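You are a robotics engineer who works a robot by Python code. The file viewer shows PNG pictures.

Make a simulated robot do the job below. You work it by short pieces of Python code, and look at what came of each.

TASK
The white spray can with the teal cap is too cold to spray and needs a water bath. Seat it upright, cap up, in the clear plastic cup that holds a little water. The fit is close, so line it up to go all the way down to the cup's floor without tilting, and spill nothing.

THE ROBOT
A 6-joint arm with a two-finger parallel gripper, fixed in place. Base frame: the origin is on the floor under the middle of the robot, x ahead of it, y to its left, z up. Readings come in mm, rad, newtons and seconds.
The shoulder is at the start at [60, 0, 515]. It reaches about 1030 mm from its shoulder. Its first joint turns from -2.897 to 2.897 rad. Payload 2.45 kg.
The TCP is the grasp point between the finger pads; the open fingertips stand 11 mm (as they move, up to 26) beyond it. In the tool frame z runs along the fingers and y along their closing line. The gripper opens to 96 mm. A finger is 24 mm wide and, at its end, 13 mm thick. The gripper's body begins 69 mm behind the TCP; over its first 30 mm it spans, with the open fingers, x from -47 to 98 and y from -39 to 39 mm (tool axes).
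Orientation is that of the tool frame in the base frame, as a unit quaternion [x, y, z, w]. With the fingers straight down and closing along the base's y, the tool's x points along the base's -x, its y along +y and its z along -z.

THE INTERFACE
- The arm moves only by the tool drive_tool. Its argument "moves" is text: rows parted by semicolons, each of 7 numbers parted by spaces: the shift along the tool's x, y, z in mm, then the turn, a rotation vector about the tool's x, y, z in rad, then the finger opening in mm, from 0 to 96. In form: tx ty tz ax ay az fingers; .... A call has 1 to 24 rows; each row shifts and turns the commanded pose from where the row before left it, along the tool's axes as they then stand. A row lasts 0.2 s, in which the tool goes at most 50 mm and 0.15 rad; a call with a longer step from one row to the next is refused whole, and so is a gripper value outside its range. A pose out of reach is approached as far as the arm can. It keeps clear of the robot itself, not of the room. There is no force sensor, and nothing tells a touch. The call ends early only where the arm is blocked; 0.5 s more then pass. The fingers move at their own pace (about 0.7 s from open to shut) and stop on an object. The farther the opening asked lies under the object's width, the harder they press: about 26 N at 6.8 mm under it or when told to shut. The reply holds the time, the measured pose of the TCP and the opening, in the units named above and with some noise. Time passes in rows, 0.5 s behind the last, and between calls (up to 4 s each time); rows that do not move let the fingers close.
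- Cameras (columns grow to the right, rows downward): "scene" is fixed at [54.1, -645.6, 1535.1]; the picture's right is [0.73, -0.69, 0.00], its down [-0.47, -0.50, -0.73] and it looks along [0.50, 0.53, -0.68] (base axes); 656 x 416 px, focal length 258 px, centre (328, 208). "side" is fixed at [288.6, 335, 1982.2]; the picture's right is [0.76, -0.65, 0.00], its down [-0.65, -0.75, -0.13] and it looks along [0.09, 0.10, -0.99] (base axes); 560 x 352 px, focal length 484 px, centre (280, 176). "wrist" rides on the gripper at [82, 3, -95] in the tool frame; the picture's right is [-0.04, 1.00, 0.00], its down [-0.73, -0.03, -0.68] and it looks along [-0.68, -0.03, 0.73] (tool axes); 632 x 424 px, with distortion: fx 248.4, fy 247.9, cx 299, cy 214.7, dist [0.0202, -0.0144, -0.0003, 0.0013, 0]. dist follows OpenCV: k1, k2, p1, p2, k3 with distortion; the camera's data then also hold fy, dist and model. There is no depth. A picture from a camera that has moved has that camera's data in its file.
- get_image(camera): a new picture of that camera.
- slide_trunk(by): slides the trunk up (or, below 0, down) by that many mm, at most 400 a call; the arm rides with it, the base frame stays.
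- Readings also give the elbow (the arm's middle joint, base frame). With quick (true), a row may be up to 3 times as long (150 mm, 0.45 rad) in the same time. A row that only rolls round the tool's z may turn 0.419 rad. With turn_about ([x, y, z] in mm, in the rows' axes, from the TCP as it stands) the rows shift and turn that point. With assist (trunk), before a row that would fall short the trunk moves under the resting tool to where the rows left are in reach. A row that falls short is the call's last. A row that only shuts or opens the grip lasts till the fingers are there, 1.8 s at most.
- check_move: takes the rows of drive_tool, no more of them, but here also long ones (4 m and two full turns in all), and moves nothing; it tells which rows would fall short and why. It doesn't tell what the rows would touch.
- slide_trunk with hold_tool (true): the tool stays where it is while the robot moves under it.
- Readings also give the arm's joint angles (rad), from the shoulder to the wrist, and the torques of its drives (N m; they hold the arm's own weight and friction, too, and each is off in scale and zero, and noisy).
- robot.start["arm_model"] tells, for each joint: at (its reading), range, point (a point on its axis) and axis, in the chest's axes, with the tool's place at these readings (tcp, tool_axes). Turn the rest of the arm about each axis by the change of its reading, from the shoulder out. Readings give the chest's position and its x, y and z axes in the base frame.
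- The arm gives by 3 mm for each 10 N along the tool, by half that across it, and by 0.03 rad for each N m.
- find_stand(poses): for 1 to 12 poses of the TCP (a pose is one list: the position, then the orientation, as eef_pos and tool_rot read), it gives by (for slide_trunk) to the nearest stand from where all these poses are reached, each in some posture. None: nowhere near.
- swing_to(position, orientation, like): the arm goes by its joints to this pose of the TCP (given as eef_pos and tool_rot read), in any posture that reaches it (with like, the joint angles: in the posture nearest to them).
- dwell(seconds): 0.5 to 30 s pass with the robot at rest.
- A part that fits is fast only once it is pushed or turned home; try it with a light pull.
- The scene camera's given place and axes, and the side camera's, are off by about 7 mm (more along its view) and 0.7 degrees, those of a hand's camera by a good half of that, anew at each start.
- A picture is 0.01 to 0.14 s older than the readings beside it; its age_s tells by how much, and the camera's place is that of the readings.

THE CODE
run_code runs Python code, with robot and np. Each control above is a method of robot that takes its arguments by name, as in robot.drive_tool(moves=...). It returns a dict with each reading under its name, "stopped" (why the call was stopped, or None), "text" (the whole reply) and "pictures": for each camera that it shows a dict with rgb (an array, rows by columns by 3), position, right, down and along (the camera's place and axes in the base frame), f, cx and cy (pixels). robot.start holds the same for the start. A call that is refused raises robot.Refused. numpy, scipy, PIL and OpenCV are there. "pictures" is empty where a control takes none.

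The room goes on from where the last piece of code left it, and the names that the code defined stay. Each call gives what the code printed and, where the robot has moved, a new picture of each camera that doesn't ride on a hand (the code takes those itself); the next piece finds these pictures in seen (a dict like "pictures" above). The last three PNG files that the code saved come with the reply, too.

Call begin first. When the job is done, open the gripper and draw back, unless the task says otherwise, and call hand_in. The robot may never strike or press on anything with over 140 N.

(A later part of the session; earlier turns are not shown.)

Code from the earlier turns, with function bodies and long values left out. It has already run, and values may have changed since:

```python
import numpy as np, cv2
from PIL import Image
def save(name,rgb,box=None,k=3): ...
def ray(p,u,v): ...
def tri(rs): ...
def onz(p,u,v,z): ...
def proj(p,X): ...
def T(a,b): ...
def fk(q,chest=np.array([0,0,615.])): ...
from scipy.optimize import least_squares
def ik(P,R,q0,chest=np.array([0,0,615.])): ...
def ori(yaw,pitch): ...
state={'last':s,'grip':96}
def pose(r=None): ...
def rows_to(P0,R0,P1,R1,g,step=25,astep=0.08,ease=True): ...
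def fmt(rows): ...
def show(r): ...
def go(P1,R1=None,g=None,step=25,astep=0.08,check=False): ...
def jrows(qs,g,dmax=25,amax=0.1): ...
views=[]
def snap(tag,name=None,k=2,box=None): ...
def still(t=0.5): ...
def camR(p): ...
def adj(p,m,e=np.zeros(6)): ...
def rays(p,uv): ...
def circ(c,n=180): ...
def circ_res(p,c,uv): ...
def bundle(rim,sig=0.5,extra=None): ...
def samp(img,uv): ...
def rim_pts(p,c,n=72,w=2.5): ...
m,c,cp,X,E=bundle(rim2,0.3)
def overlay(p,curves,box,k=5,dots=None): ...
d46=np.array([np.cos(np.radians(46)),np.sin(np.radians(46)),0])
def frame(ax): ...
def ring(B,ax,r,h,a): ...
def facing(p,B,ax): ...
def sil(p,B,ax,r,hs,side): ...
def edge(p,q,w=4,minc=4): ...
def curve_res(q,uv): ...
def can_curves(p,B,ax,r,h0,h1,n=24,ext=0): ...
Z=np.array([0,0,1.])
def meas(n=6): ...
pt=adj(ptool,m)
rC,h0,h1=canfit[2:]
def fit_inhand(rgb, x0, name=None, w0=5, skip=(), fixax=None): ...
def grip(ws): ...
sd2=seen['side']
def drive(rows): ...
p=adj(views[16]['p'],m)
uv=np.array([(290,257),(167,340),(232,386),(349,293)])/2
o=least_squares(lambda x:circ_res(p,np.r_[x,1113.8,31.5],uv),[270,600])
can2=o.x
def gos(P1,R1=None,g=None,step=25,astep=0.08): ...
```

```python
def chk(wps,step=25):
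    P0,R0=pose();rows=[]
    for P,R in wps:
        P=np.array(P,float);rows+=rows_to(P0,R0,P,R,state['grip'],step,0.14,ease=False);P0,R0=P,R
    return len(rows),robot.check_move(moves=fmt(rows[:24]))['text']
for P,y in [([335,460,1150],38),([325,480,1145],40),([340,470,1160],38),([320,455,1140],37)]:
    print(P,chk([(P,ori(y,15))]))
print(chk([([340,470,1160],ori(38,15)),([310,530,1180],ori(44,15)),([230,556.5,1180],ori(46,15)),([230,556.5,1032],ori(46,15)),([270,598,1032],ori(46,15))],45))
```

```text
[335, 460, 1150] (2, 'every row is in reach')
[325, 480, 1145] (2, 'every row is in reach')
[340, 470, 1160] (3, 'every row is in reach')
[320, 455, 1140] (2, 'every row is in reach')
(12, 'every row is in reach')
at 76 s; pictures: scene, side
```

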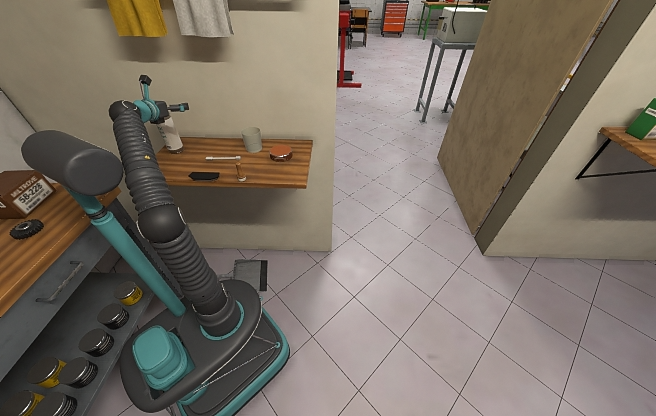

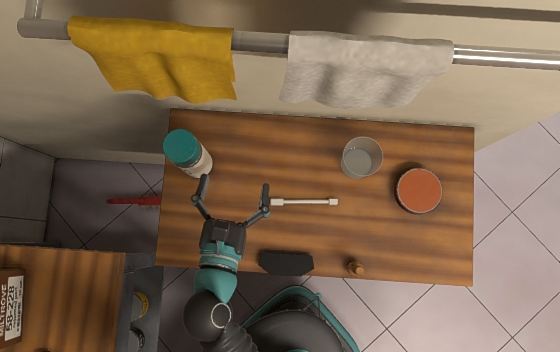

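```python
gos([340,470,1160],ori(38,15))
gos([310,530,1175],ori(44,15))
gos([230,556.5,1175],ori(46,15));still();snap('can2 above','a.png')
gos([230,556.5,1135],ori(46,15));still();snap('can2 above2','b.png')
```

```text
t 76.9 P [ 339.7  469.8 1159.1] yaw 37.98 pitch 15.40 roll 0.03 w 95.9 q [-1.251, -0.054, 0.0, 1.225, -0.768, 0.883, -2.417] tq [-0.73, -14.84, -1.27, -12.22, -0.69, -1.35, 0.04] stop None
t 78.5 P [ 311.3  529.6 1175.9] yaw 43.85 pitch 14.65 roll -0.37 w 95.9 q [-1.323, 0.059, 0.0, 1.059, -0.717, 0.892, -2.477] tq [0.13, -18.7, -1.47, -11.96, -0.47, -1.45, -0.03] stop None
t 80.1 P [ 228.4  556.5 1173.7] yaw 45.91 pitch 14.96 roll 0.10 w 95.9 q [-1.522, 0.089, 0.0, 1.023, -0.853, 1.005, -2.368] tq [-0.38, -19.66, -1.48, -12.0, -0.65, -1.24, -0.03] stop None
view 18 can2 above [ 183.3  504.2 1279.8]
t 81.6 P [ 229.7  556.9 1134.9] yaw 45.82 pitch 15.00 roll 0.01 w 95.9 q [-1.518, 0.031, 0.0, 1.206, -0.92, 0.922, -2.25] tq [-0.31, -17.45, -1.44, -13.11, -0.69, -1.02, -0.09] stop None
view 19 can2 above2 [ 182.4  503.6 1240.1]
at 82 s; pictures: scene, side, a.png, b.png
```

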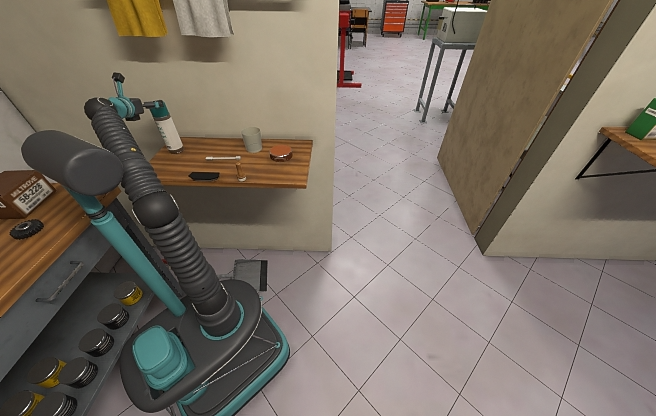

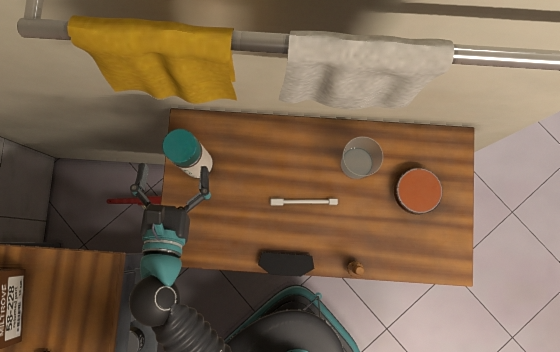

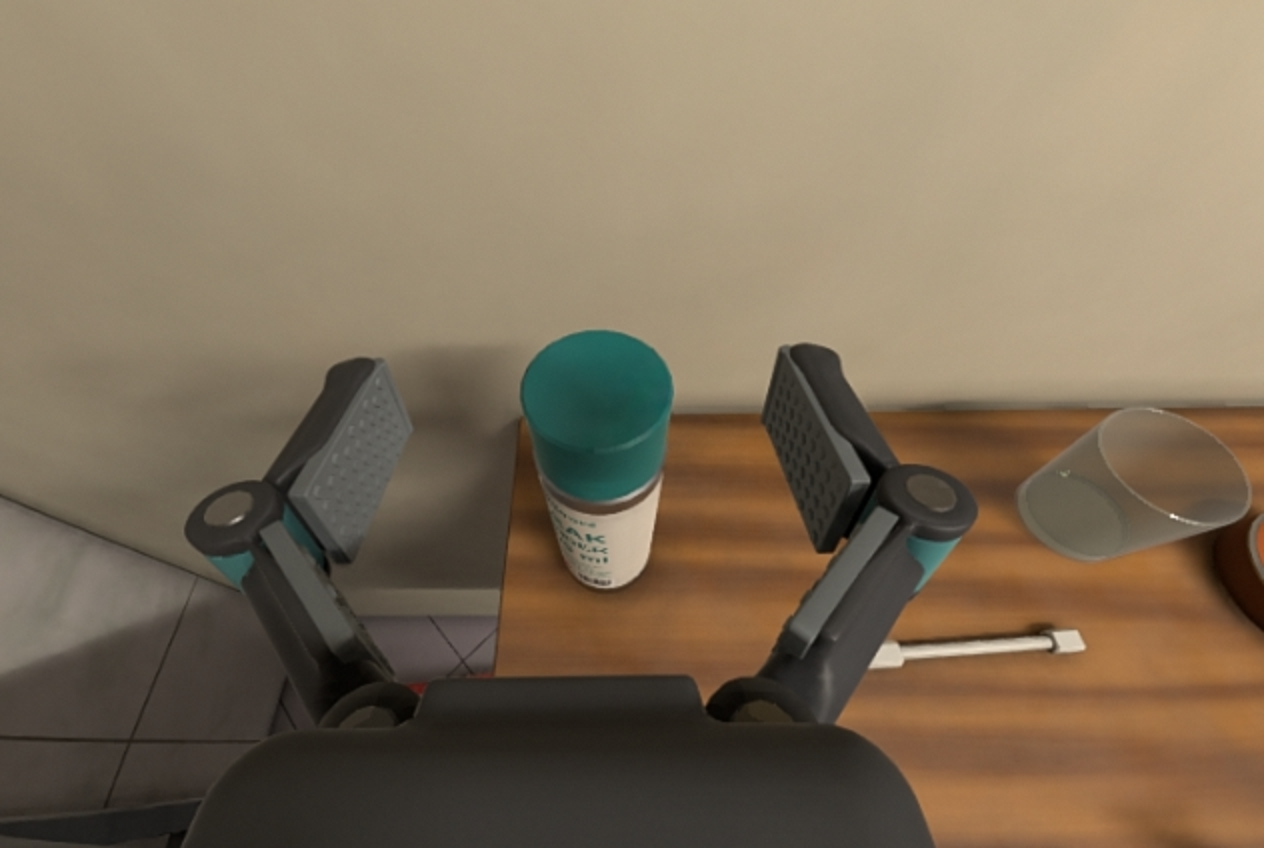

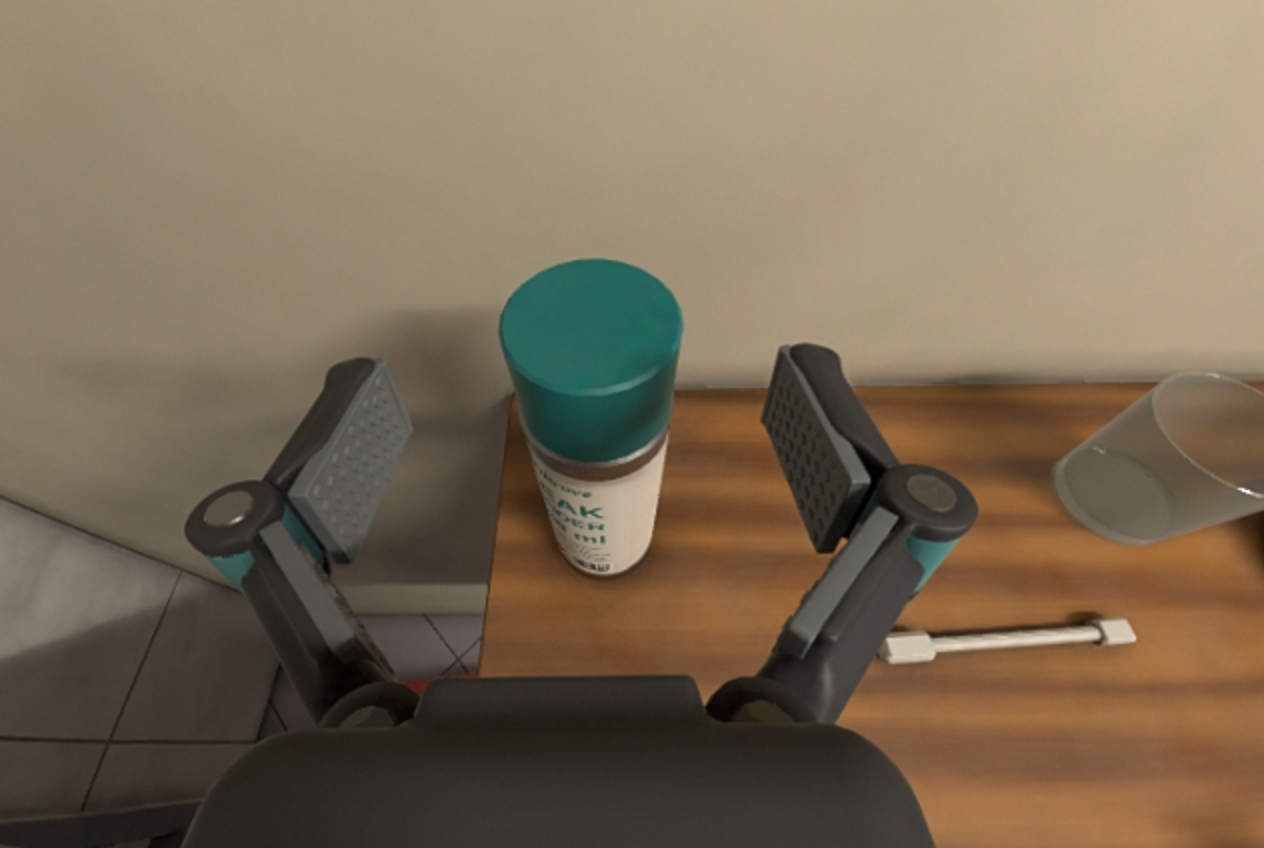

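```python
def fit_can_world(ks,x,w0=5):
    ps={k:adj(views[k]['p'],m) for k in ks};x=np.array(x,float)
    for it in range(3):
        obs={(k,n_):edge(p,proj(p,C),w0 if it==0 else 2.) for k,p in ps.items() for n_,C in can_curves(p,np.r_[x,900],Z,rC,h0,h1).items()}
        def f(x):
            return np.concatenate([curve_res(proj(p,C),obs[k,n_]) for k,p in ps.items() for n_,C in can_curves(p,np.r_[x,900],Z,rC,h0,h1,n=60,ext=.15).items()])
        o=least_squares(f,x,loss='soft_l1',f_scale=.4);x=o.x
    print('can',x,'rms',np.std(o.fun));return x
p=adj(views[19]['p'],m)
uv=np.array([(597,259),(499,327),(684,322),(590,395)])/2
o=least_squares(lambda x:circ_res(p,np.r_[x,1113.8,31.5],uv),[270,600]);print(o.x,o.fun)
can2=fit_can_world([18,19],o.x)
assert np.linalg.norm(can2-[269,596])<8
gos(np.r_[can2,1032]-55*d46,ori(46,15),step=18);still();snap('can2 near','a.png')
can2=fit_can_world([20],can2)
```

```text
[267.47 594.34] [0.3  0.1  0.09 0.19]
can [268.18 595.31] rms 0.7928872544510716
t 84.0 P [ 232.1  554.1 1033.2] yaw 46.55 pitch 14.85 roll -0.02 w 95.9 q [-1.51, -0.052, 0.0, 1.578, -1.134, 0.756, -1.929] tq [0.04, -16.69, -1.32, -13.92, -0.71, -0.71, -0.12] stop None
view 20 can2 near [ 186.   500.8 1137.7]
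can [269.59 594.67] rms 0.3177892322421173
at 85 s; pictures: scene, side, a.png
```

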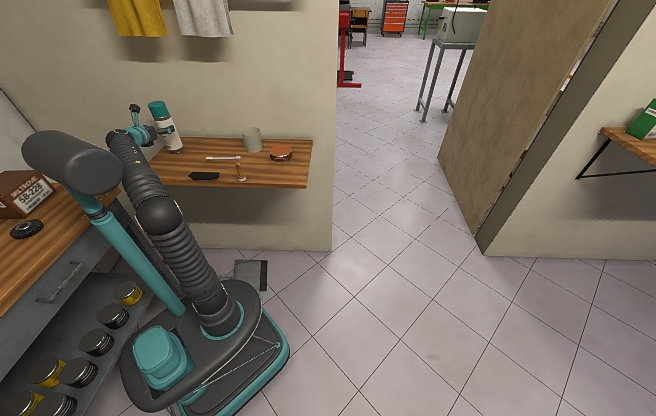

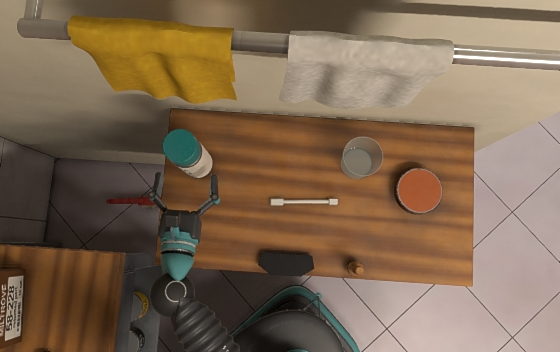

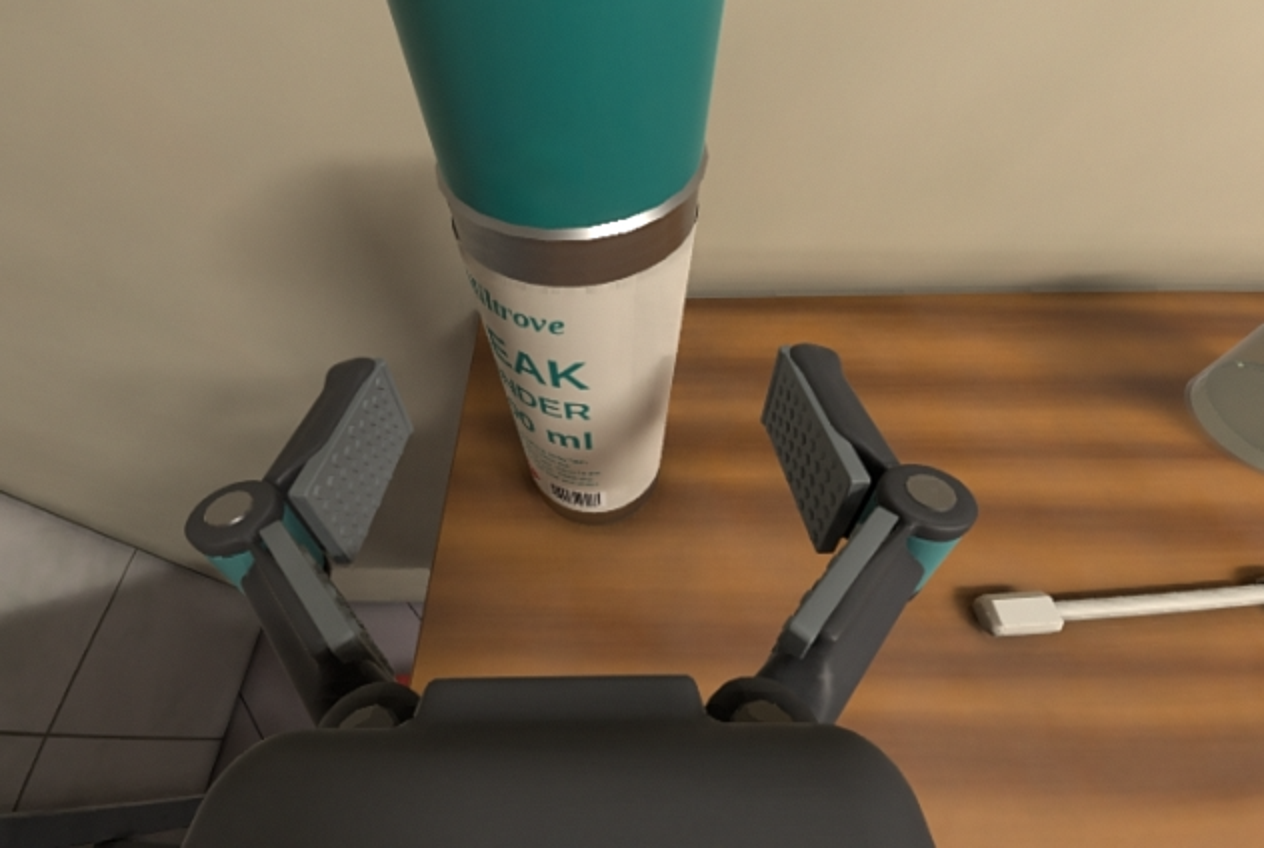

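```python
can2=np.array([269.3,594.9])
gos(np.r_[can2,1031]-15*d46,ori(46,15),step=12)
gos(np.r_[can2,1031]+2*d46,ori(46,15),step=6);still();show(state['last'])
v=snap('can2 in fingers','b.png')
xh,B,ax=fit_inhand(v['p']['rgb'],np.r_[ori(0,15).T@np.array([-2,0,-131.]),0,0],'a.png')
```

```text
t 86.0 P [ 257.9  584.5 1029.8] yaw 45.92 pitch 15.11 roll 0.04 w 95.9 q [-1.456, 0.03, 0.0, 1.491, -1.098, 0.721, -1.97] tq [-0.31, -19.28, -1.32, -14.03, -0.73, -0.79, -0.05] stop None
t 87.3 P [ 270.9  597.3 1030.7] yaw 46.02 pitch 15.22 roll 0.07 w 95.9 q [-1.433, 0.063, 0.0, 1.452, -1.079, 0.702, -1.995] tq [-0.2, -20.47, -1.18, -14.01, -0.77, -0.76, -0.01] stop None
t 87.8 P [ 270.8  597.1 1030.8] yaw 45.92 pitch 15.11 roll 0.04 w 95.9 q [-1.433, 0.063, 0.0, 1.452, -1.079, 0.702, -1.995] tq [-0.55, -20.63, -1.42, -13.88, -0.72, -0.74, -0.02] stop None
view 21 can2 in fingers [ 223.6  543.9 1136.9]
level frame (fwd,left,up): base [  -2.58    1.26 -132.61] at 135: [-2.5   0.99  2.39] axis deg [ 0.03 -0.12] rms 0.40 {'L': 40, 'R': 40, 'top': 39, 'bot': 40}
at 88 s; pictures: scene, side, b.png, a.png
```

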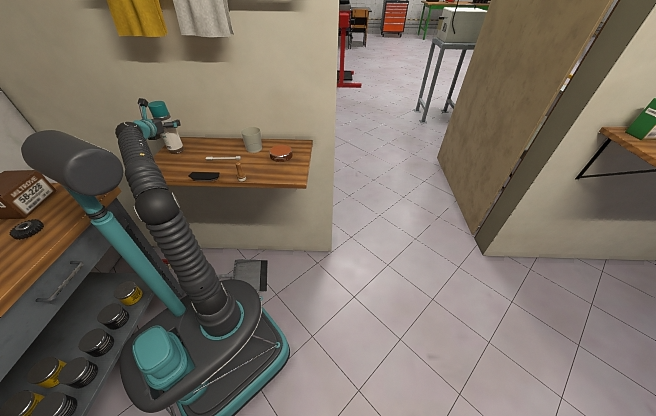

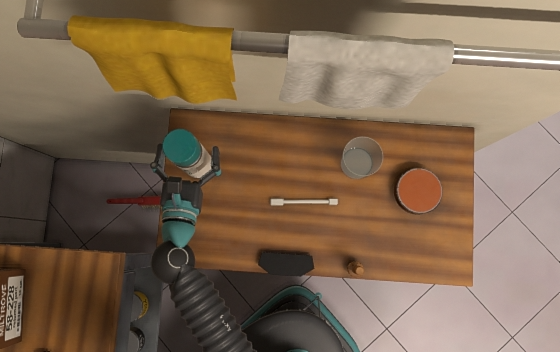

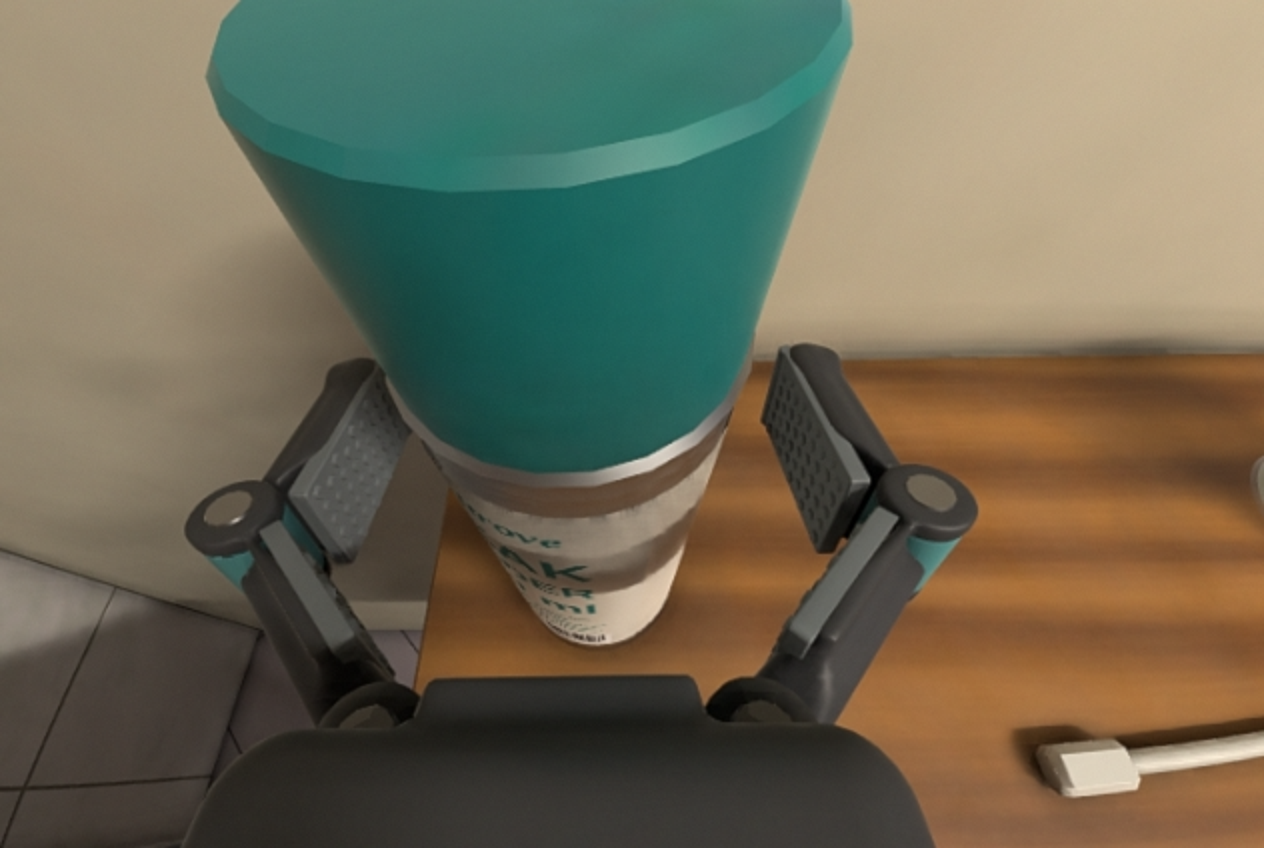

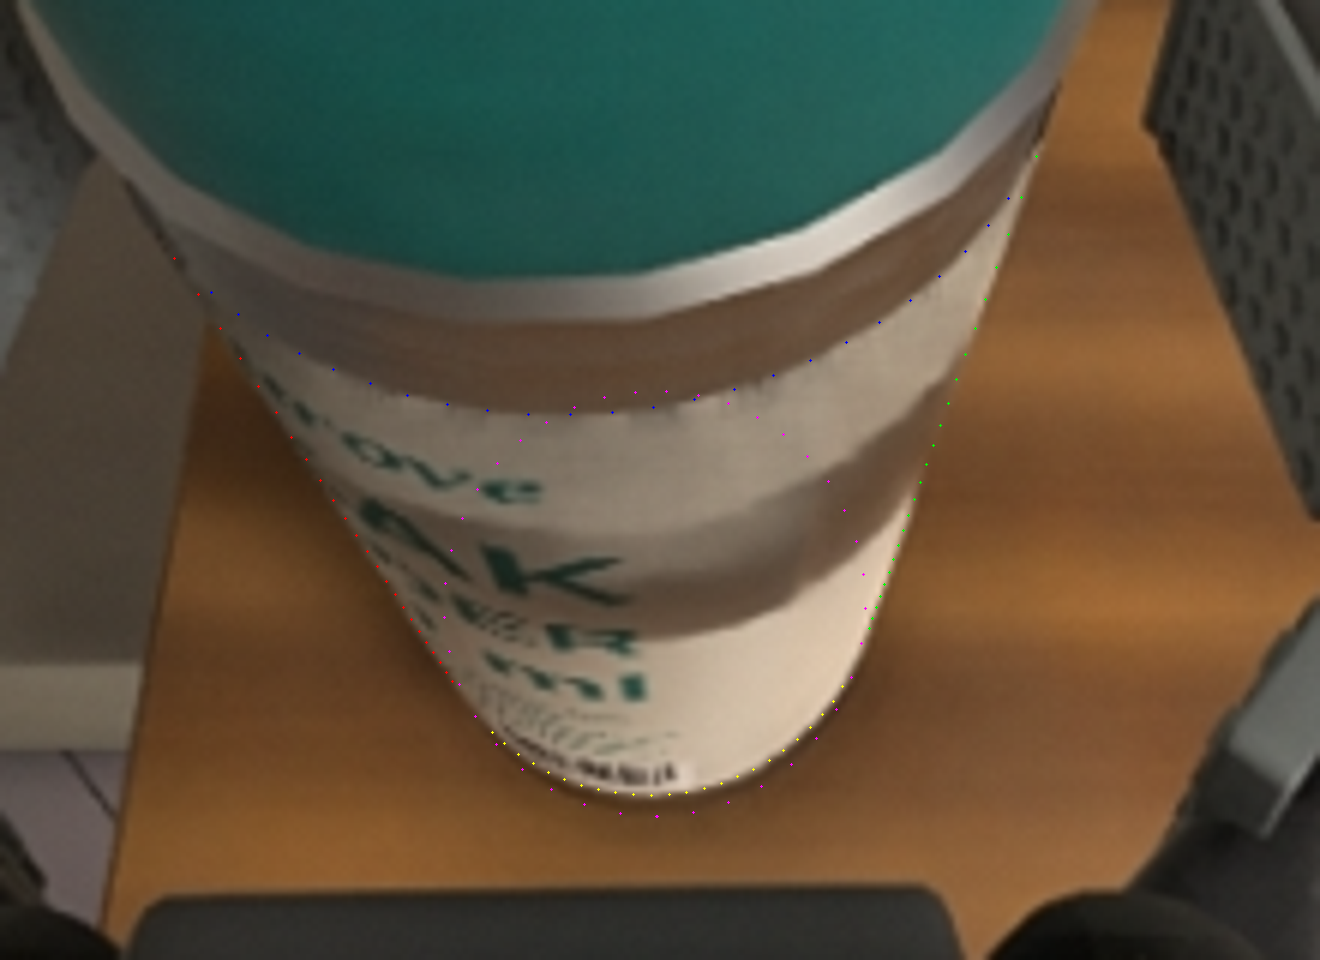

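```python
grip([84,76,72,68,64,58,45,20,0,0]);still(1);show(state['last'])
v=snap('gripped2');xh,B,ax=fit_inhand(v['p']['rgb'],xh,None)
Pg,Rg=pose()
gos(Pg+[0,0,12],Rg,step=3);still(1)
v=snap('lift2');xh,B,ax=fit_inhand(v['p']['rgb'],xh,None)
still(8);show(state['last'])
v=snap('lift2 later','a.png');xh,B,ax=fit_inhand(v['p']['rgb'],xh,None)
```

```text
t 91.5 P [ 271.4  597.  1030.8] yaw 45.75 pitch 15.33 roll 0.15 w 63.9 q [-1.431, 0.063, 0.0, 1.45, -1.073, 0.703, -2.002] tq [-0.43, -23.13, -1.33, -16.22, -1.22, -1.14, 0.01] stop None
t 92.5 P [ 271.4  597.  1030.8] yaw 45.91 pitch 15.32 roll 0.13 w 63.9 q [-1.431, 0.063, 0.0, 1.45, -1.073, 0.703, -2.002] tq [-0.17, -23.37, -1.51, -16.25, -1.21, -1.12, -0.03] stop None
view 22 gripped2 [ 225.3  544.6 1136.3]
level frame (fwd,left,up): base [  -2.52    1.07 -132.91] at 135: [-2.59  0.7   2.09] axis deg [-0.03 -0.16] rms 0.39 {'L': 40, 'R': 40, 'top': 40, 'bot': 40}
t 94.0 P [ 269.5  596.4 1044.2] yaw 45.75 pitch 15.33 roll 0.15 w 63.9 q [-1.433, 0.068, 0.0, 1.407, -1.037, 0.723, -2.051] tq [-0.99, -23.03, -1.47, -16.11, -1.12, -1.16, -0.02] stop None
view 23 lift2 [ 223.7  544.  1150.2]
level frame (fwd,left,up): base [  -2.52    1.08 -132.79] at 135: [-2.63  0.71  2.21] axis deg [-0.05 -0.16] rms 0.40 {'L': 40, 'R': 40, 'top': 40, 'bot': 40}
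t 103.0 P [ 269.4  596.5 1044.1] yaw 45.91 pitch 15.32 roll 0.13 w 63.9 q [-1.433, 0.068, 0.0, 1.408, -1.038, 0.723, -2.049] tq [-0.37, -23.38, -1.38, -15.97, -1.19, -1.22, -0.05] stop None
view 24 lift2 later [ 223.7  543.9 1150.2]
level frame (fwd,left,up): base [  -2.54    1.07 -132.59] at 135: [-2.71  0.74  2.41] axis deg [-0.07 -0.14] rms 0.41 {'L': 40, 'R': 40, 'top': 40, 'bot': 40}
at 103 s; pictures: scene, side, a.png
```

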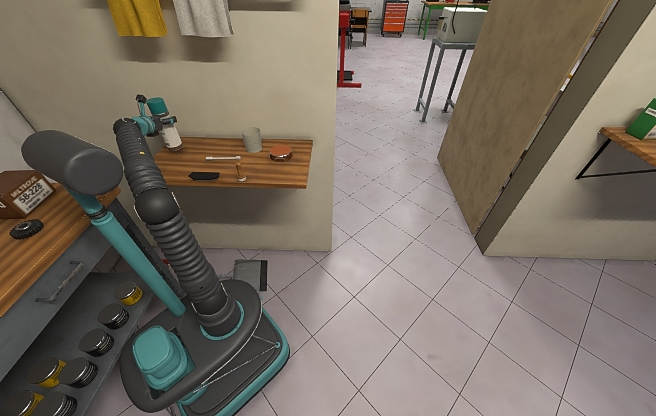

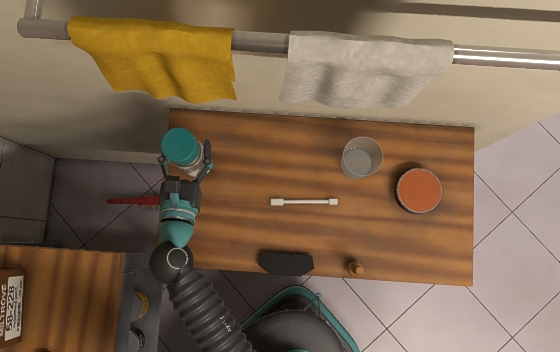

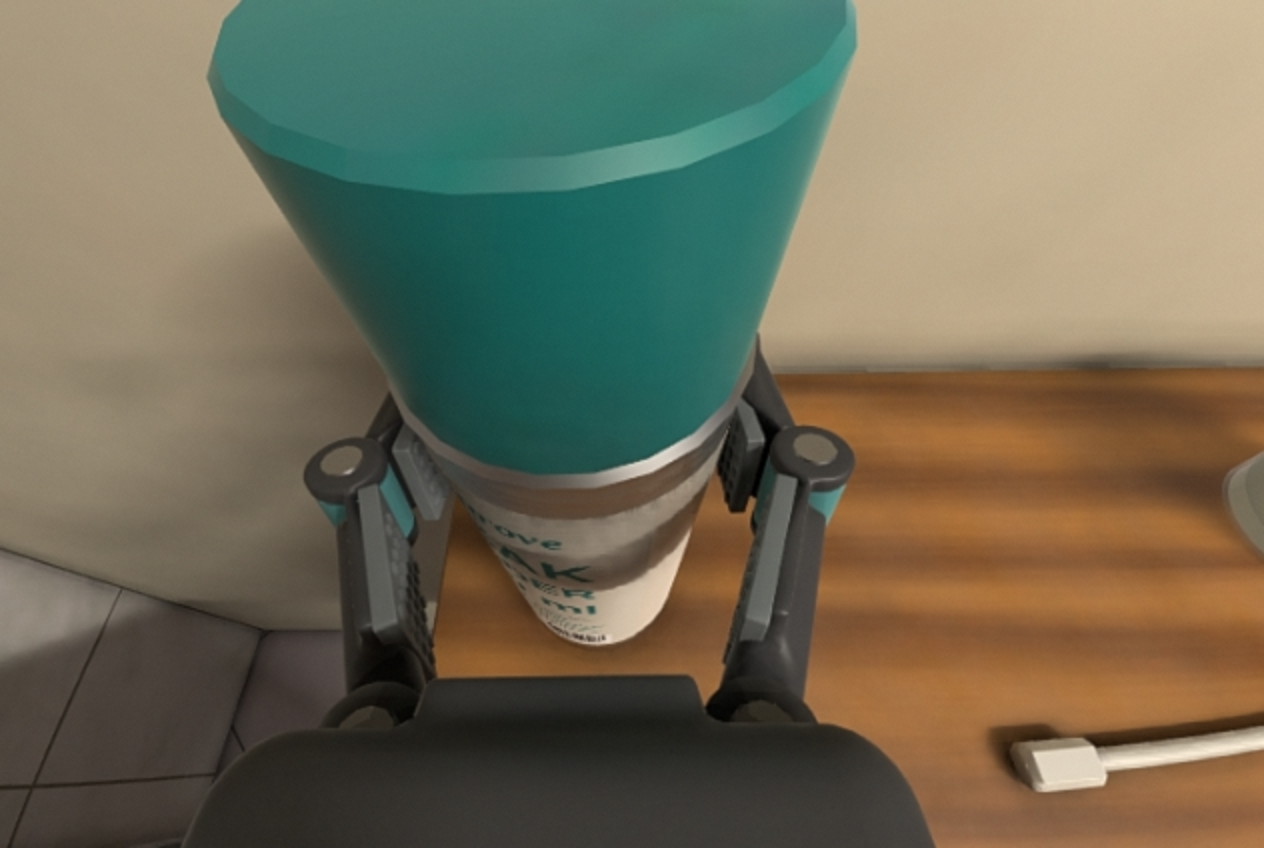

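```python
Bref=B.copy()
def held(tag,name=None):
    global xh,B,ax
    w=state['last']['gripper_width'];assert w>62.5,w
    v=snap(tag,name);xh,B,ax=fit_inhand(v['p']['rgb'],xh,None,w0=3)
    assert np.linalg.norm(B-Bref)<4,B-Bref
    return v
for P,y in [([320,560,1046],42),([380,505,1046],36),([440,450,1046],30)]:
    gos(P,ori(y,15.1),step=10,astep=0.03);held('carry')
save('a.png',views[-1]['p']['rgb'],None,2)
```

```text
t 105.1 P [ 322.1  559.6 1046.9] yaw 42.03 pitch 14.92 roll 0.10 w 63.9 q [-1.33, 0.021, 0.0, 1.461, -1.028, 0.684, -2.063] tq [-0.14, -21.68, -1.43, -16.2, -1.24, -1.31, 0.01] stop None
view 25 carry [ 268.2  511.2 1150.3]
level frame (fwd,left,up): base [  -2.54    1.07 -132.46] at 135: [-2.75  0.76  2.54] axis deg [-0.09 -0.13] rms 0.40 {'L': 40, 'R': 40, 'top': 40, 'bot': 40}
t 107.6 P [ 379.4  504.4 1046.5] yaw 36.11 pitch 15.04 roll -0.28 w 63.9 q [-1.203, -0.033, 0.0, 1.522, -1.016, 0.661, -2.068] tq [-0.24, -20.27, -1.15, -16.0, -1.11, -1.35, -0.02] stop None
view 26 carry [ 323.8  461.3 1150.3]
level frame (fwd,left,up): base [  -2.55    1.07 -132.28] at 135: [-2.82  0.78  2.71] axis deg [-0.11 -0.12] rms 0.40 {'L': 40, 'R': 40, 'top': 40, 'bot': 40}
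t 110.5 P [ 439.8  450.3 1045.4] yaw 29.76 pitch 15.19 roll 0.17 w 63.9 q [-1.058, -0.059, 0.0, 1.55, -0.984, 0.634, -2.108] tq [-0.27, -18.63, -1.41, -16.41, -1.09, -1.42, 0.04] stop None
view 27 carry [ 381.3  414.  1150.4]
level frame (fwd,left,up): base [  -2.53    1.04 -132.23] at 135: [-2.86  0.81  2.77] axis deg [-0.14 -0.1 ] rms 0.41 {'L': 40, 'R': 40, 'top': 40, 'bot': 40}
at 110 s; pictures: scene, side, a.png
```

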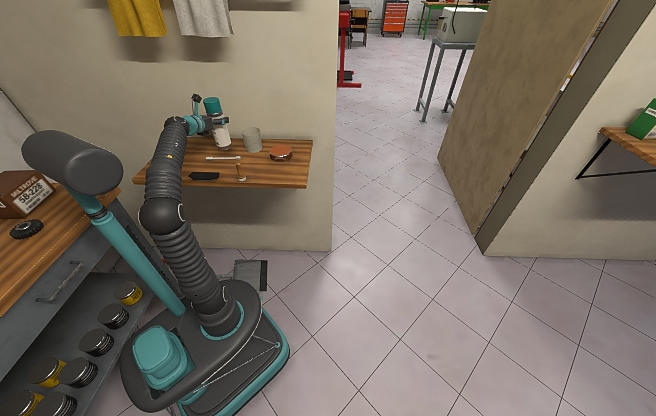

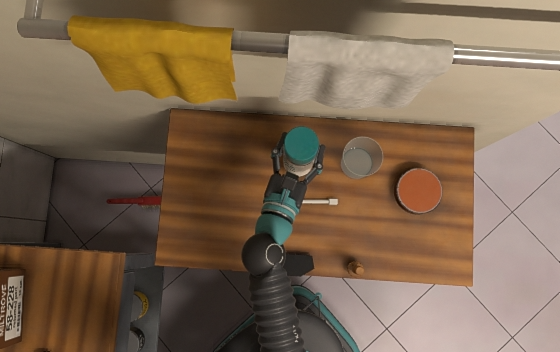

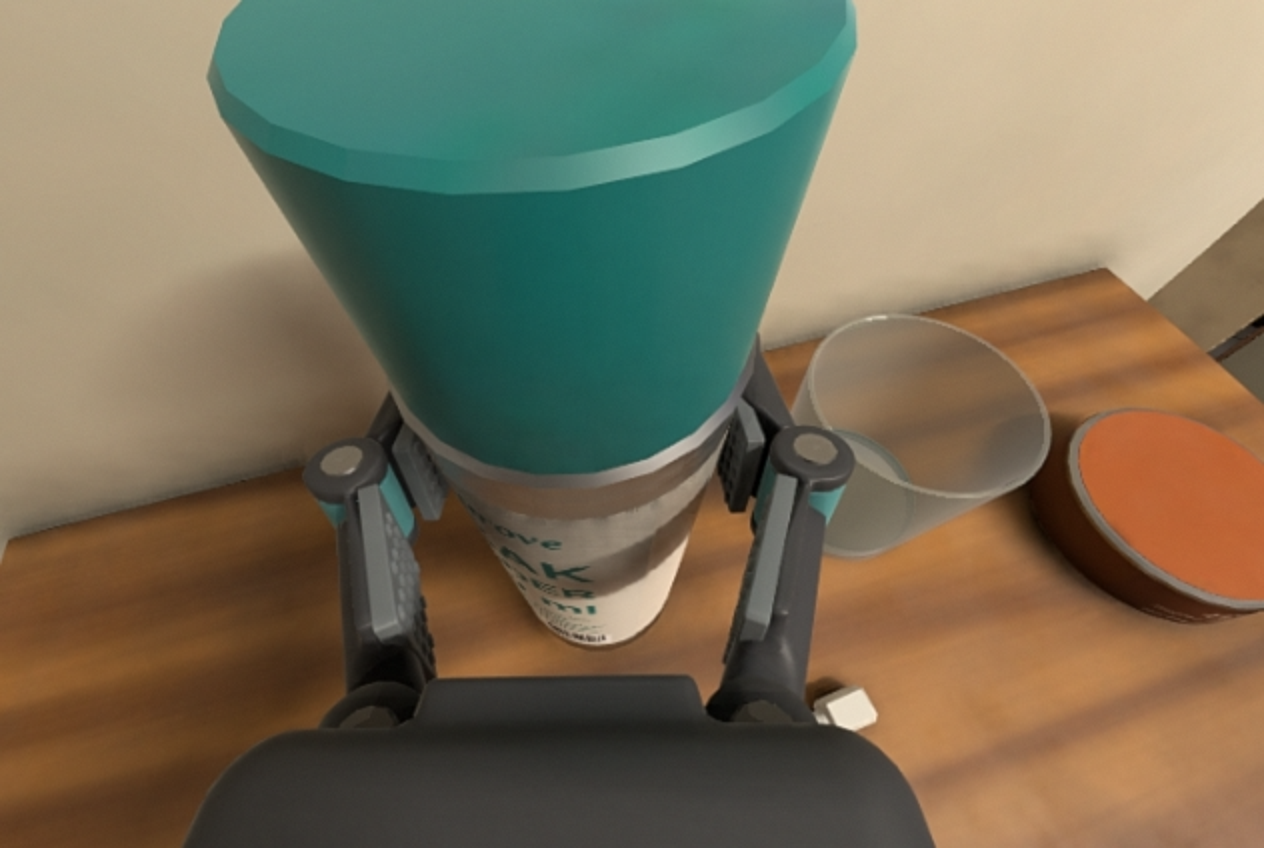

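```python
for z,y in [(1075,27),(1105,24),(1138,21)]:
    gos([440,450,z],ori(y,15.1),step=6,astep=0.02);held('raise')
still(2);v=held('raised','a.png')
```

```text
t 112.2 P [ 439.9  449.8 1074.6] yaw 27.21 pitch 14.82 roll 0.09 w 63.9 q [-1.077, -0.033, 0.0, 1.447, -0.969, 0.728, -2.142] tq [-0.09, -19.01, -1.27, -16.25, -1.17, -1.33, -0.03] stop None
view 28 raise [ 378.6  415.9 1180. ]
level frame (fwd,left,up): base [  -2.48    1.01 -132.08] at 135: [-2.89  0.84  2.92] axis deg [-0.18 -0.07] rms 0.49 {'L': 40, 'R': 40, 'top': 40, 'bot': 40}
t 114.3 P [ 439.4  450.6 1105.6] yaw 23.99 pitch 15.17 roll -0.14 w 63.9 q [-1.101, 0.009, 0.0, 1.314, -0.949, 0.846, -2.183] tq [-0.47, -19.88, -1.3, -15.57, -1.14, -1.41, -0.06] stop None
view 29 raise [ 376.3  419.5 1209.4]
level frame (fwd,left,up): base [  -2.42    0.96 -132.26] at 135: [-2.81  0.8   2.74] axis deg [-0.17 -0.07] rms 0.55 {'L': 40, 'R': 39, 'top': 38, 'bot': 40}
t 116.2 P [ 441.2  450.5 1137.4] yaw 21.13 pitch 15.38 roll 0.02 w 63.9 q [-1.121, 0.065, 0.0, 1.157, -0.932, 0.963, -2.243] tq [-0.5, -22.12, -1.25, -14.39, -1.41, -1.75, 0.01] stop None
view 30 raise [ 375.8  422.  1242.1]
level frame (fwd,left,up): base [  -2.24    0.7  -132.54] at 135: [-2.72  0.8   2.46] axis deg [-0.2   0.05] rms 0.55 {'L': 40, 'R': 40, 'top': 40, 'bot': 40}
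view 31 raised [ 375.7  421.9 1242.1]
level frame (fwd,left,up): base [  -2.15    0.62 -132.56] at 135: [-2.69  0.79  2.43] axis deg [-0.23  0.07] rms 0.56 {'L': 40, 'R': 40, 'top': 40, 'bot': 40}
at 118 s; pictures: scene, side, a.png
```

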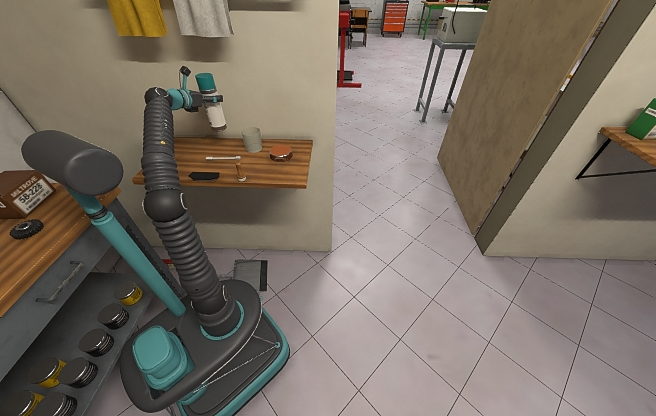

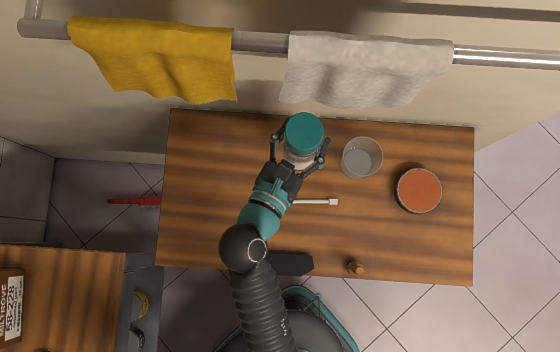

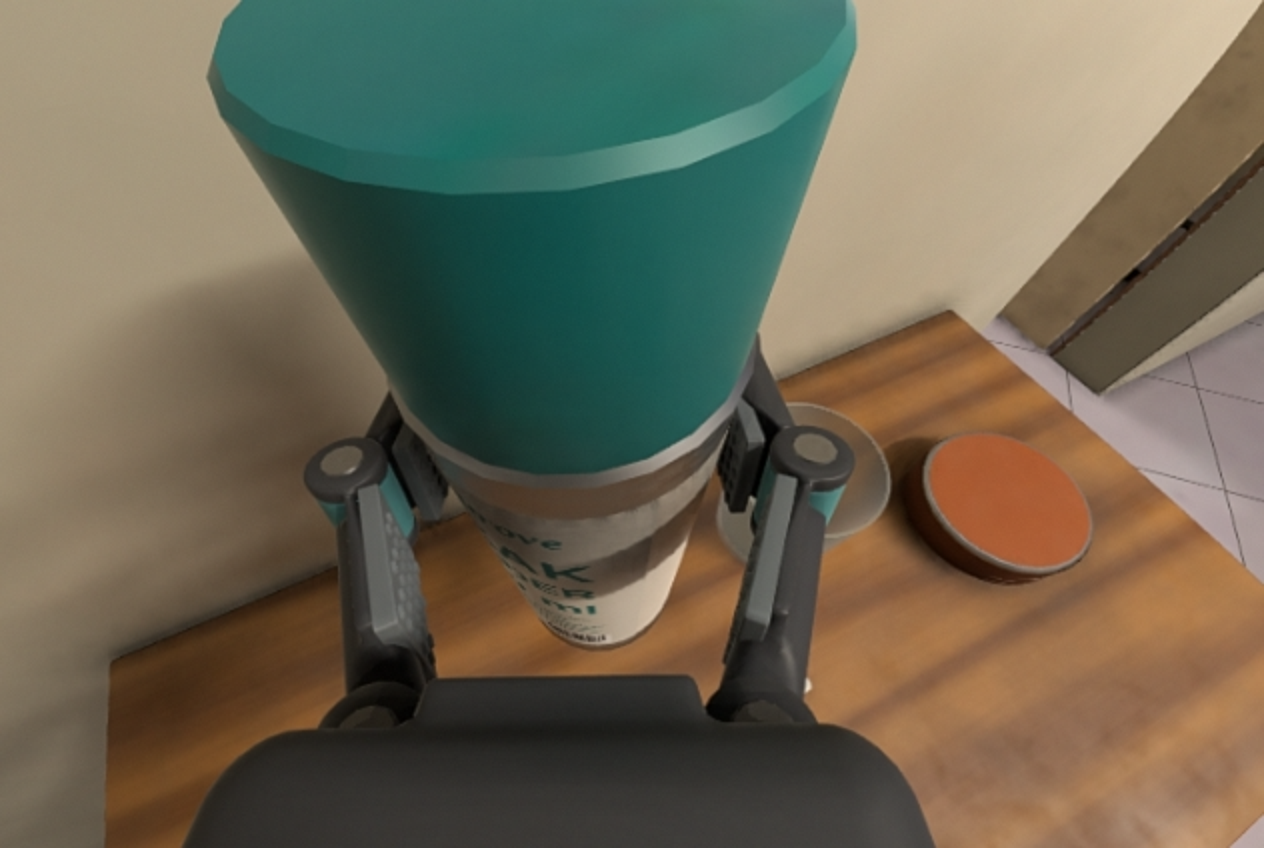

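```python
Rl=ori(0,15)
Bh=Rl.T@np.array([-2.53,1.05,-132.0]);axh=Rl.T@np.array([-0.001,-0.002,1.]);axh/=np.linalg.norm(axh)
gos([540.2,361.8,1138],ori(20,15.1),step=9,astep=0.02);still(1);show(state['last'])
def rim_rel(v,name=None,guess=None):
    P,R=v['tool'];p=adj(v['p'],m)
    # tool pose implied by the camera's own pose
    Rt=camR(p)@camR(pt).T;Pt=p['position']-Rt@pt['position']
    Bw=Pt+Rt@Bh;aw=Rt@axh
    a0,_=facing(p,np.r_[c[:2],0],Z)
    x=np.array(c[:2])
    for it in range(2):
        cc=np.r_[x,c[2:]];uv=rim_pts(p,cc,n=120,w=3 if it==0 else 1.5)
        X=np.array([onz(p,*u,c[2]) for u in uv]);an=np.arctan2(X[:,1]-c[1],X[:,0]-c[0])
        uv=uv[(np.abs(np.angle(np.exp(1j*(an-a0))))<np.radians(85))&(uv[:,1]<336)]
        o=least_squares(lambda x:circ_res(p,np.r_[x,c[2:]],uv),x,loss='soft_l1',f_scale=.3);x=o.x
    at_rim=Bw+aw*(c[2]-Bw[2])/aw[2]
    print('rim seen',x,'n',len(uv),'rms %.2f'%np.std(o.fun),'| can base',Bw,'tilt',np.degrees(aw[:2]),'| rim - can axis',x-at_rim[:2],'rim - base',x-Bw[:2])
    if name:
        Image.fromarray(overlay(p,[circ(np.r_[x,c[2:]],60),ring(Bw,aw,rC,0,np.linspace(0,6.28,50))],(220,230,380,350),8)).save(name)
    return x-Bw[:2],Bw,aw
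v=held('over cup2','b.png');d,Bw,aw=rim_rel(v,'a.png')
```

```text
t 122.1 P [ 539.6  360.  1138.3] yaw 19.63 pitch 15.27 roll 0.08 w 63.9 q [-0.803, 0.03, 0.0, 1.196, -0.672, 0.763, -2.491] tq [-1.03, -20.28, -1.35, -15.4, -0.86, -1.97, 0.01] stop None
t 123.1 P [ 539.3  360.9 1138. ] yaw 19.63 pitch 15.27 roll 0.08 w 63.9 q [-0.805, 0.031, 0.0, 1.196, -0.672, 0.763, -2.489] tq [-0.38, -20.83, -1.37, -15.2, -0.84, -2.04, -0.04] stop None
view 32 over cup2 [ 474.2  334.3 1243.3]
level frame (fwd,left,up): base [  -2.4     0.89 -132.15] at 135: [-2.84  0.82  2.85] axis deg [-0.19 -0.03] rms 0.47 {'L': 40, 'R': 40, 'top': 40, 'bot': 40}
rim seen [537.53 361.4 ] n 57 rms 0.13 | can base [ 535.93  359.81 1006.19] tilt [0.29 0.12] | rim - can axis [1.68 1.62] rim - base [1.6  1.59]
at 123 s; pictures: scene, side, b.png, a.png
```

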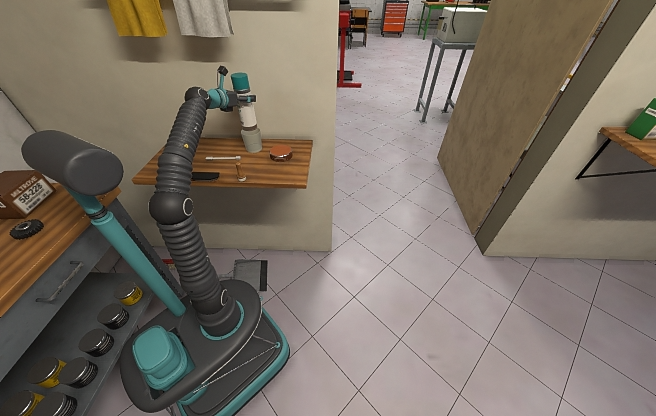

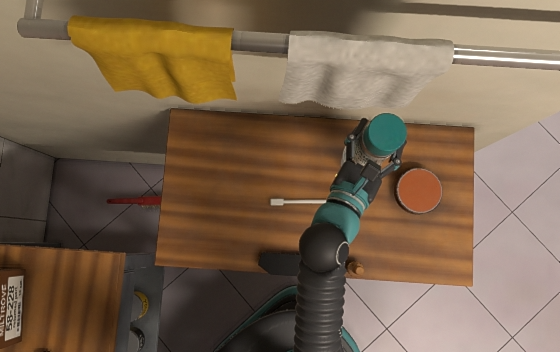

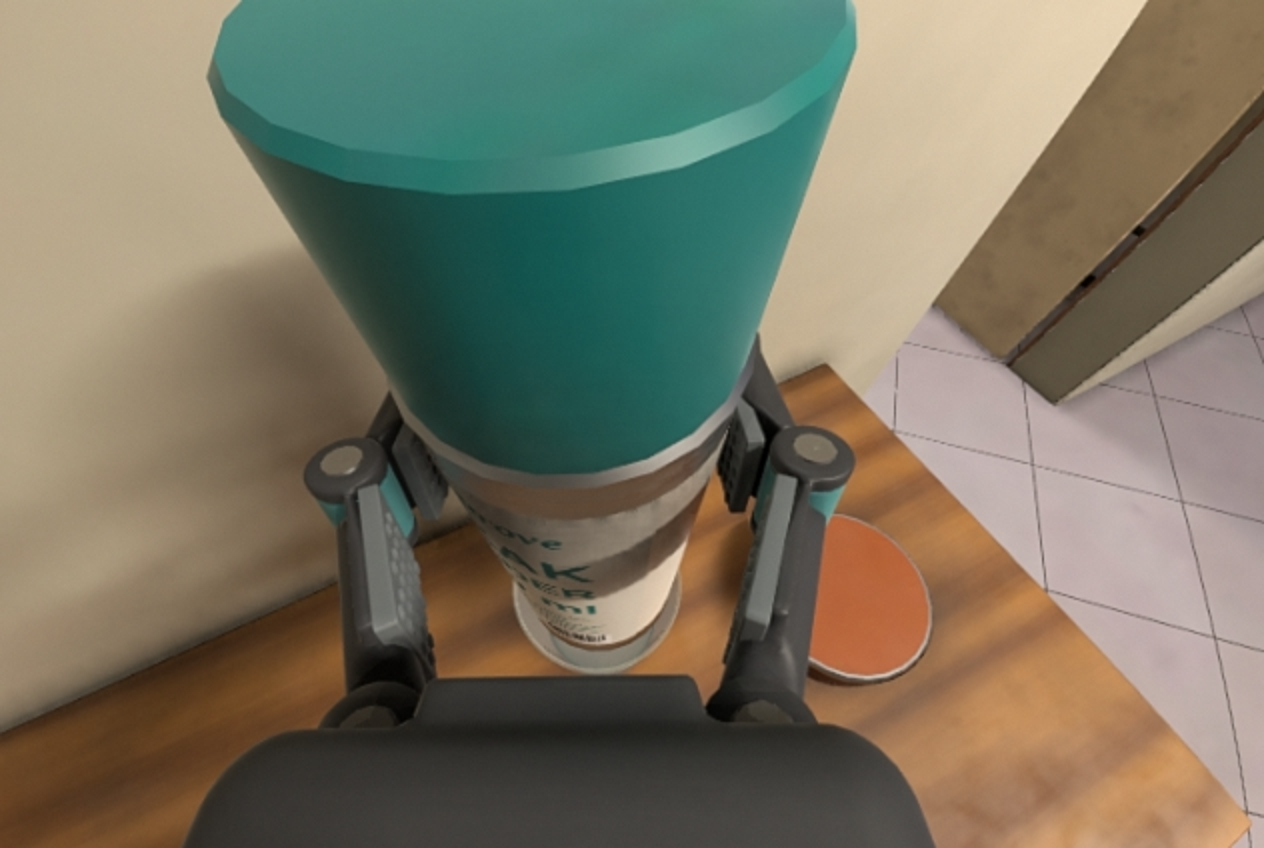

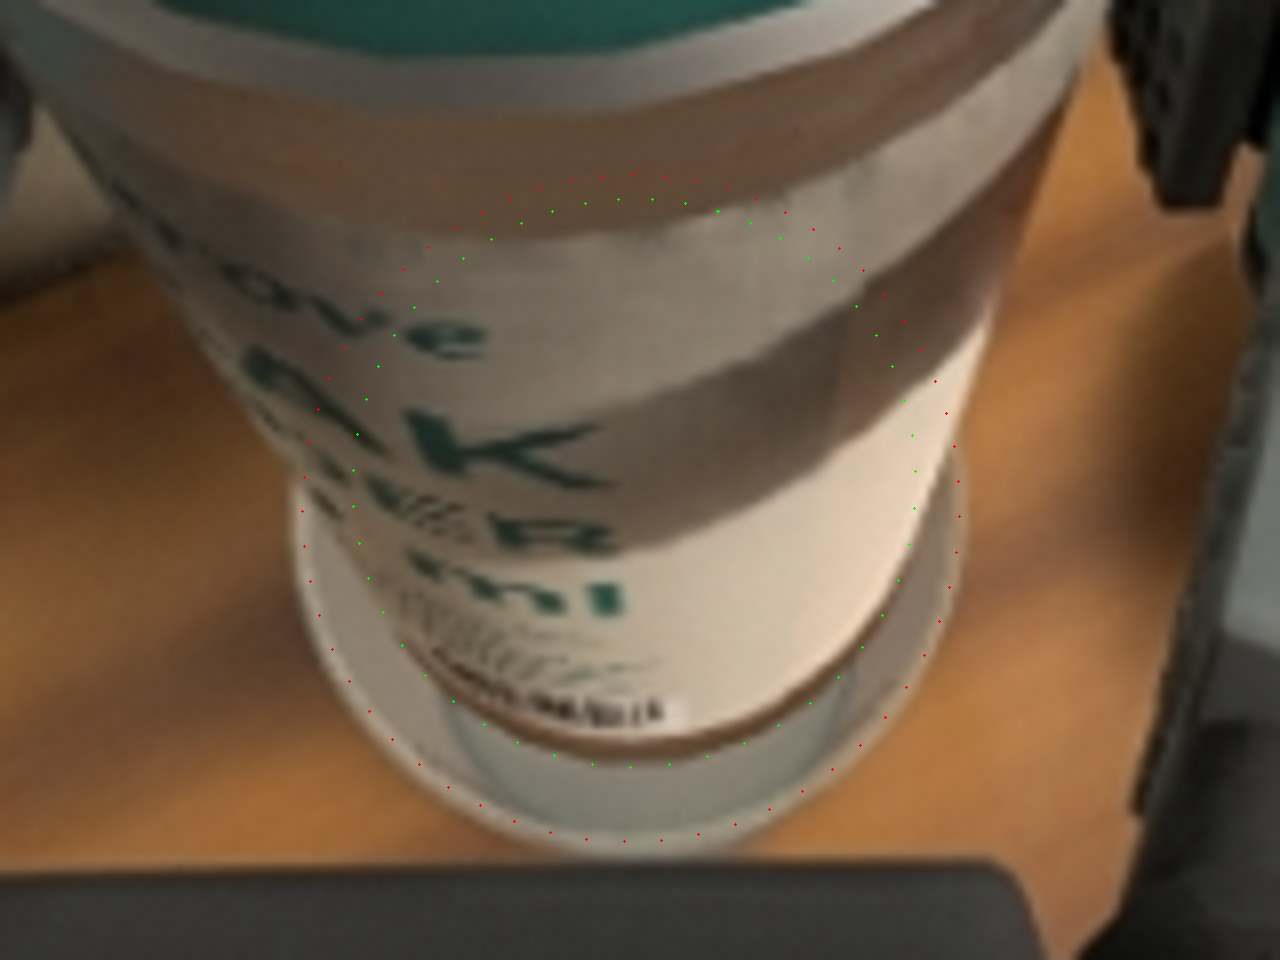

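```python
def rel(dw,step=3,rot=np.zeros(3)):
    P0,R0=pose();dw=np.array(dw,float);n=int(max(1,np.ceil(np.linalg.norm(dw)/step)))
    rows=[np.r_[R0.T@dw/n,R0.T@rot/n,state['grip']] for _ in range(n)]
    drive(rows);return still(0.5)
def level(aw,g=0.6): return g*np.cross(aw,Z)
rel([d[0]-0.4,d[1]-0.2,-10],rot=level(aw));v=held('down1');d,Bw,aw=rim_rel(v)
assert np.linalg.norm(d)<4
rel([d[0]*.7,d[1]*.7,-15]);v=held('down2');d,Bw,aw=rim_rel(v)
assert np.linalg.norm(d)<4
rel([d[0]*.7,d[1]*.7,-20]);v=held('down3','b.png');d,Bw,aw=rim_rel(v,'a.png')
```

```text
t 124.4 P [ 541.7  361.7 1127.6] yaw 19.56 pitch 15.26 roll 0.01 w 63.9 q [-0.805, 0.023, 0.0, 1.232, -0.693, 0.738, -2.461] tq [-0.28, -21.72, -1.22, -15.54, -0.78, -1.94, -0.07] stop None
view 33 down1 [ 475.2  335.2 1234.8]
level frame (fwd,left,up): base [  -2.46    0.94 -132.09] at 135: [-2.87  0.83  2.9 ] axis deg [-0.18 -0.05] rms 0.52 {'L': 40, 'R': 40, 'top': 40, 'bot': 40}
rim seen [537.41 361.77] n 57 rms 0.15 | can base [536.88 361.21 997.73] tilt [ 0.3  -0.01] | rim - can axis [0.57 0.56] rim - base [0.53 0.56]
t 126.4 P [ 541.   362.  1114.9] yaw 19.56 pitch 15.42 roll -0.02 w 63.9 q [-0.805, 0.009, 0.0, 1.29, -0.726, 0.707, -2.417] tq [-0.46, -21.33, -1.37, -15.38, -0.89, -1.99, -0.02] stop None
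view 34 down2 [ 475.4  335.9 1218.9]
level frame (fwd,left,up): base [  -2.45    0.94 -132.18] at 135: [-2.85  0.83  2.82] axis deg [-0.17 -0.05] rms 0.56 {'L': 40, 'R': 40, 'top': 40, 'bot': 40}
rim seen [537.25 362.42] n 56 rms 0.12 | can base [536.73 361.94 981.74] tilt [ 0.39 -0.03] | rim - can axis [0.47 0.49] rim - base [0.53 0.48]
t 128.5 P [ 542.6  363.1 1094. ] yaw 19.72 pitch 15.42 roll -0.04 w 63.9 q [-0.803, -0.007, 0.0, 1.361, -0.77, 0.665, -2.36] tq [-0.44, -21.2, -1.34, -15.83, -0.89, -1.93, -0.02] stop None
view 35 down3 [ 476.8  335.6 1199.6]
level frame (fwd,left,up): base [  -2.53    0.99 -132.24] at 135: [-2.85  0.82  2.76] axis deg [-0.13 -0.07] rms 0.51 {'L': 40, 'R': 40, 'top': 39, 'bot': 40}
rim seen [537.81 361.59] n 57 rms 0.12 | can base [538.46 361.35 962.5 ] tilt [0.31 0.04] | rim - can axis [-0.81  0.22] rim - base [-0.66  0.24]
at 129 s; pictures: scene, side, b.png, a.png
```

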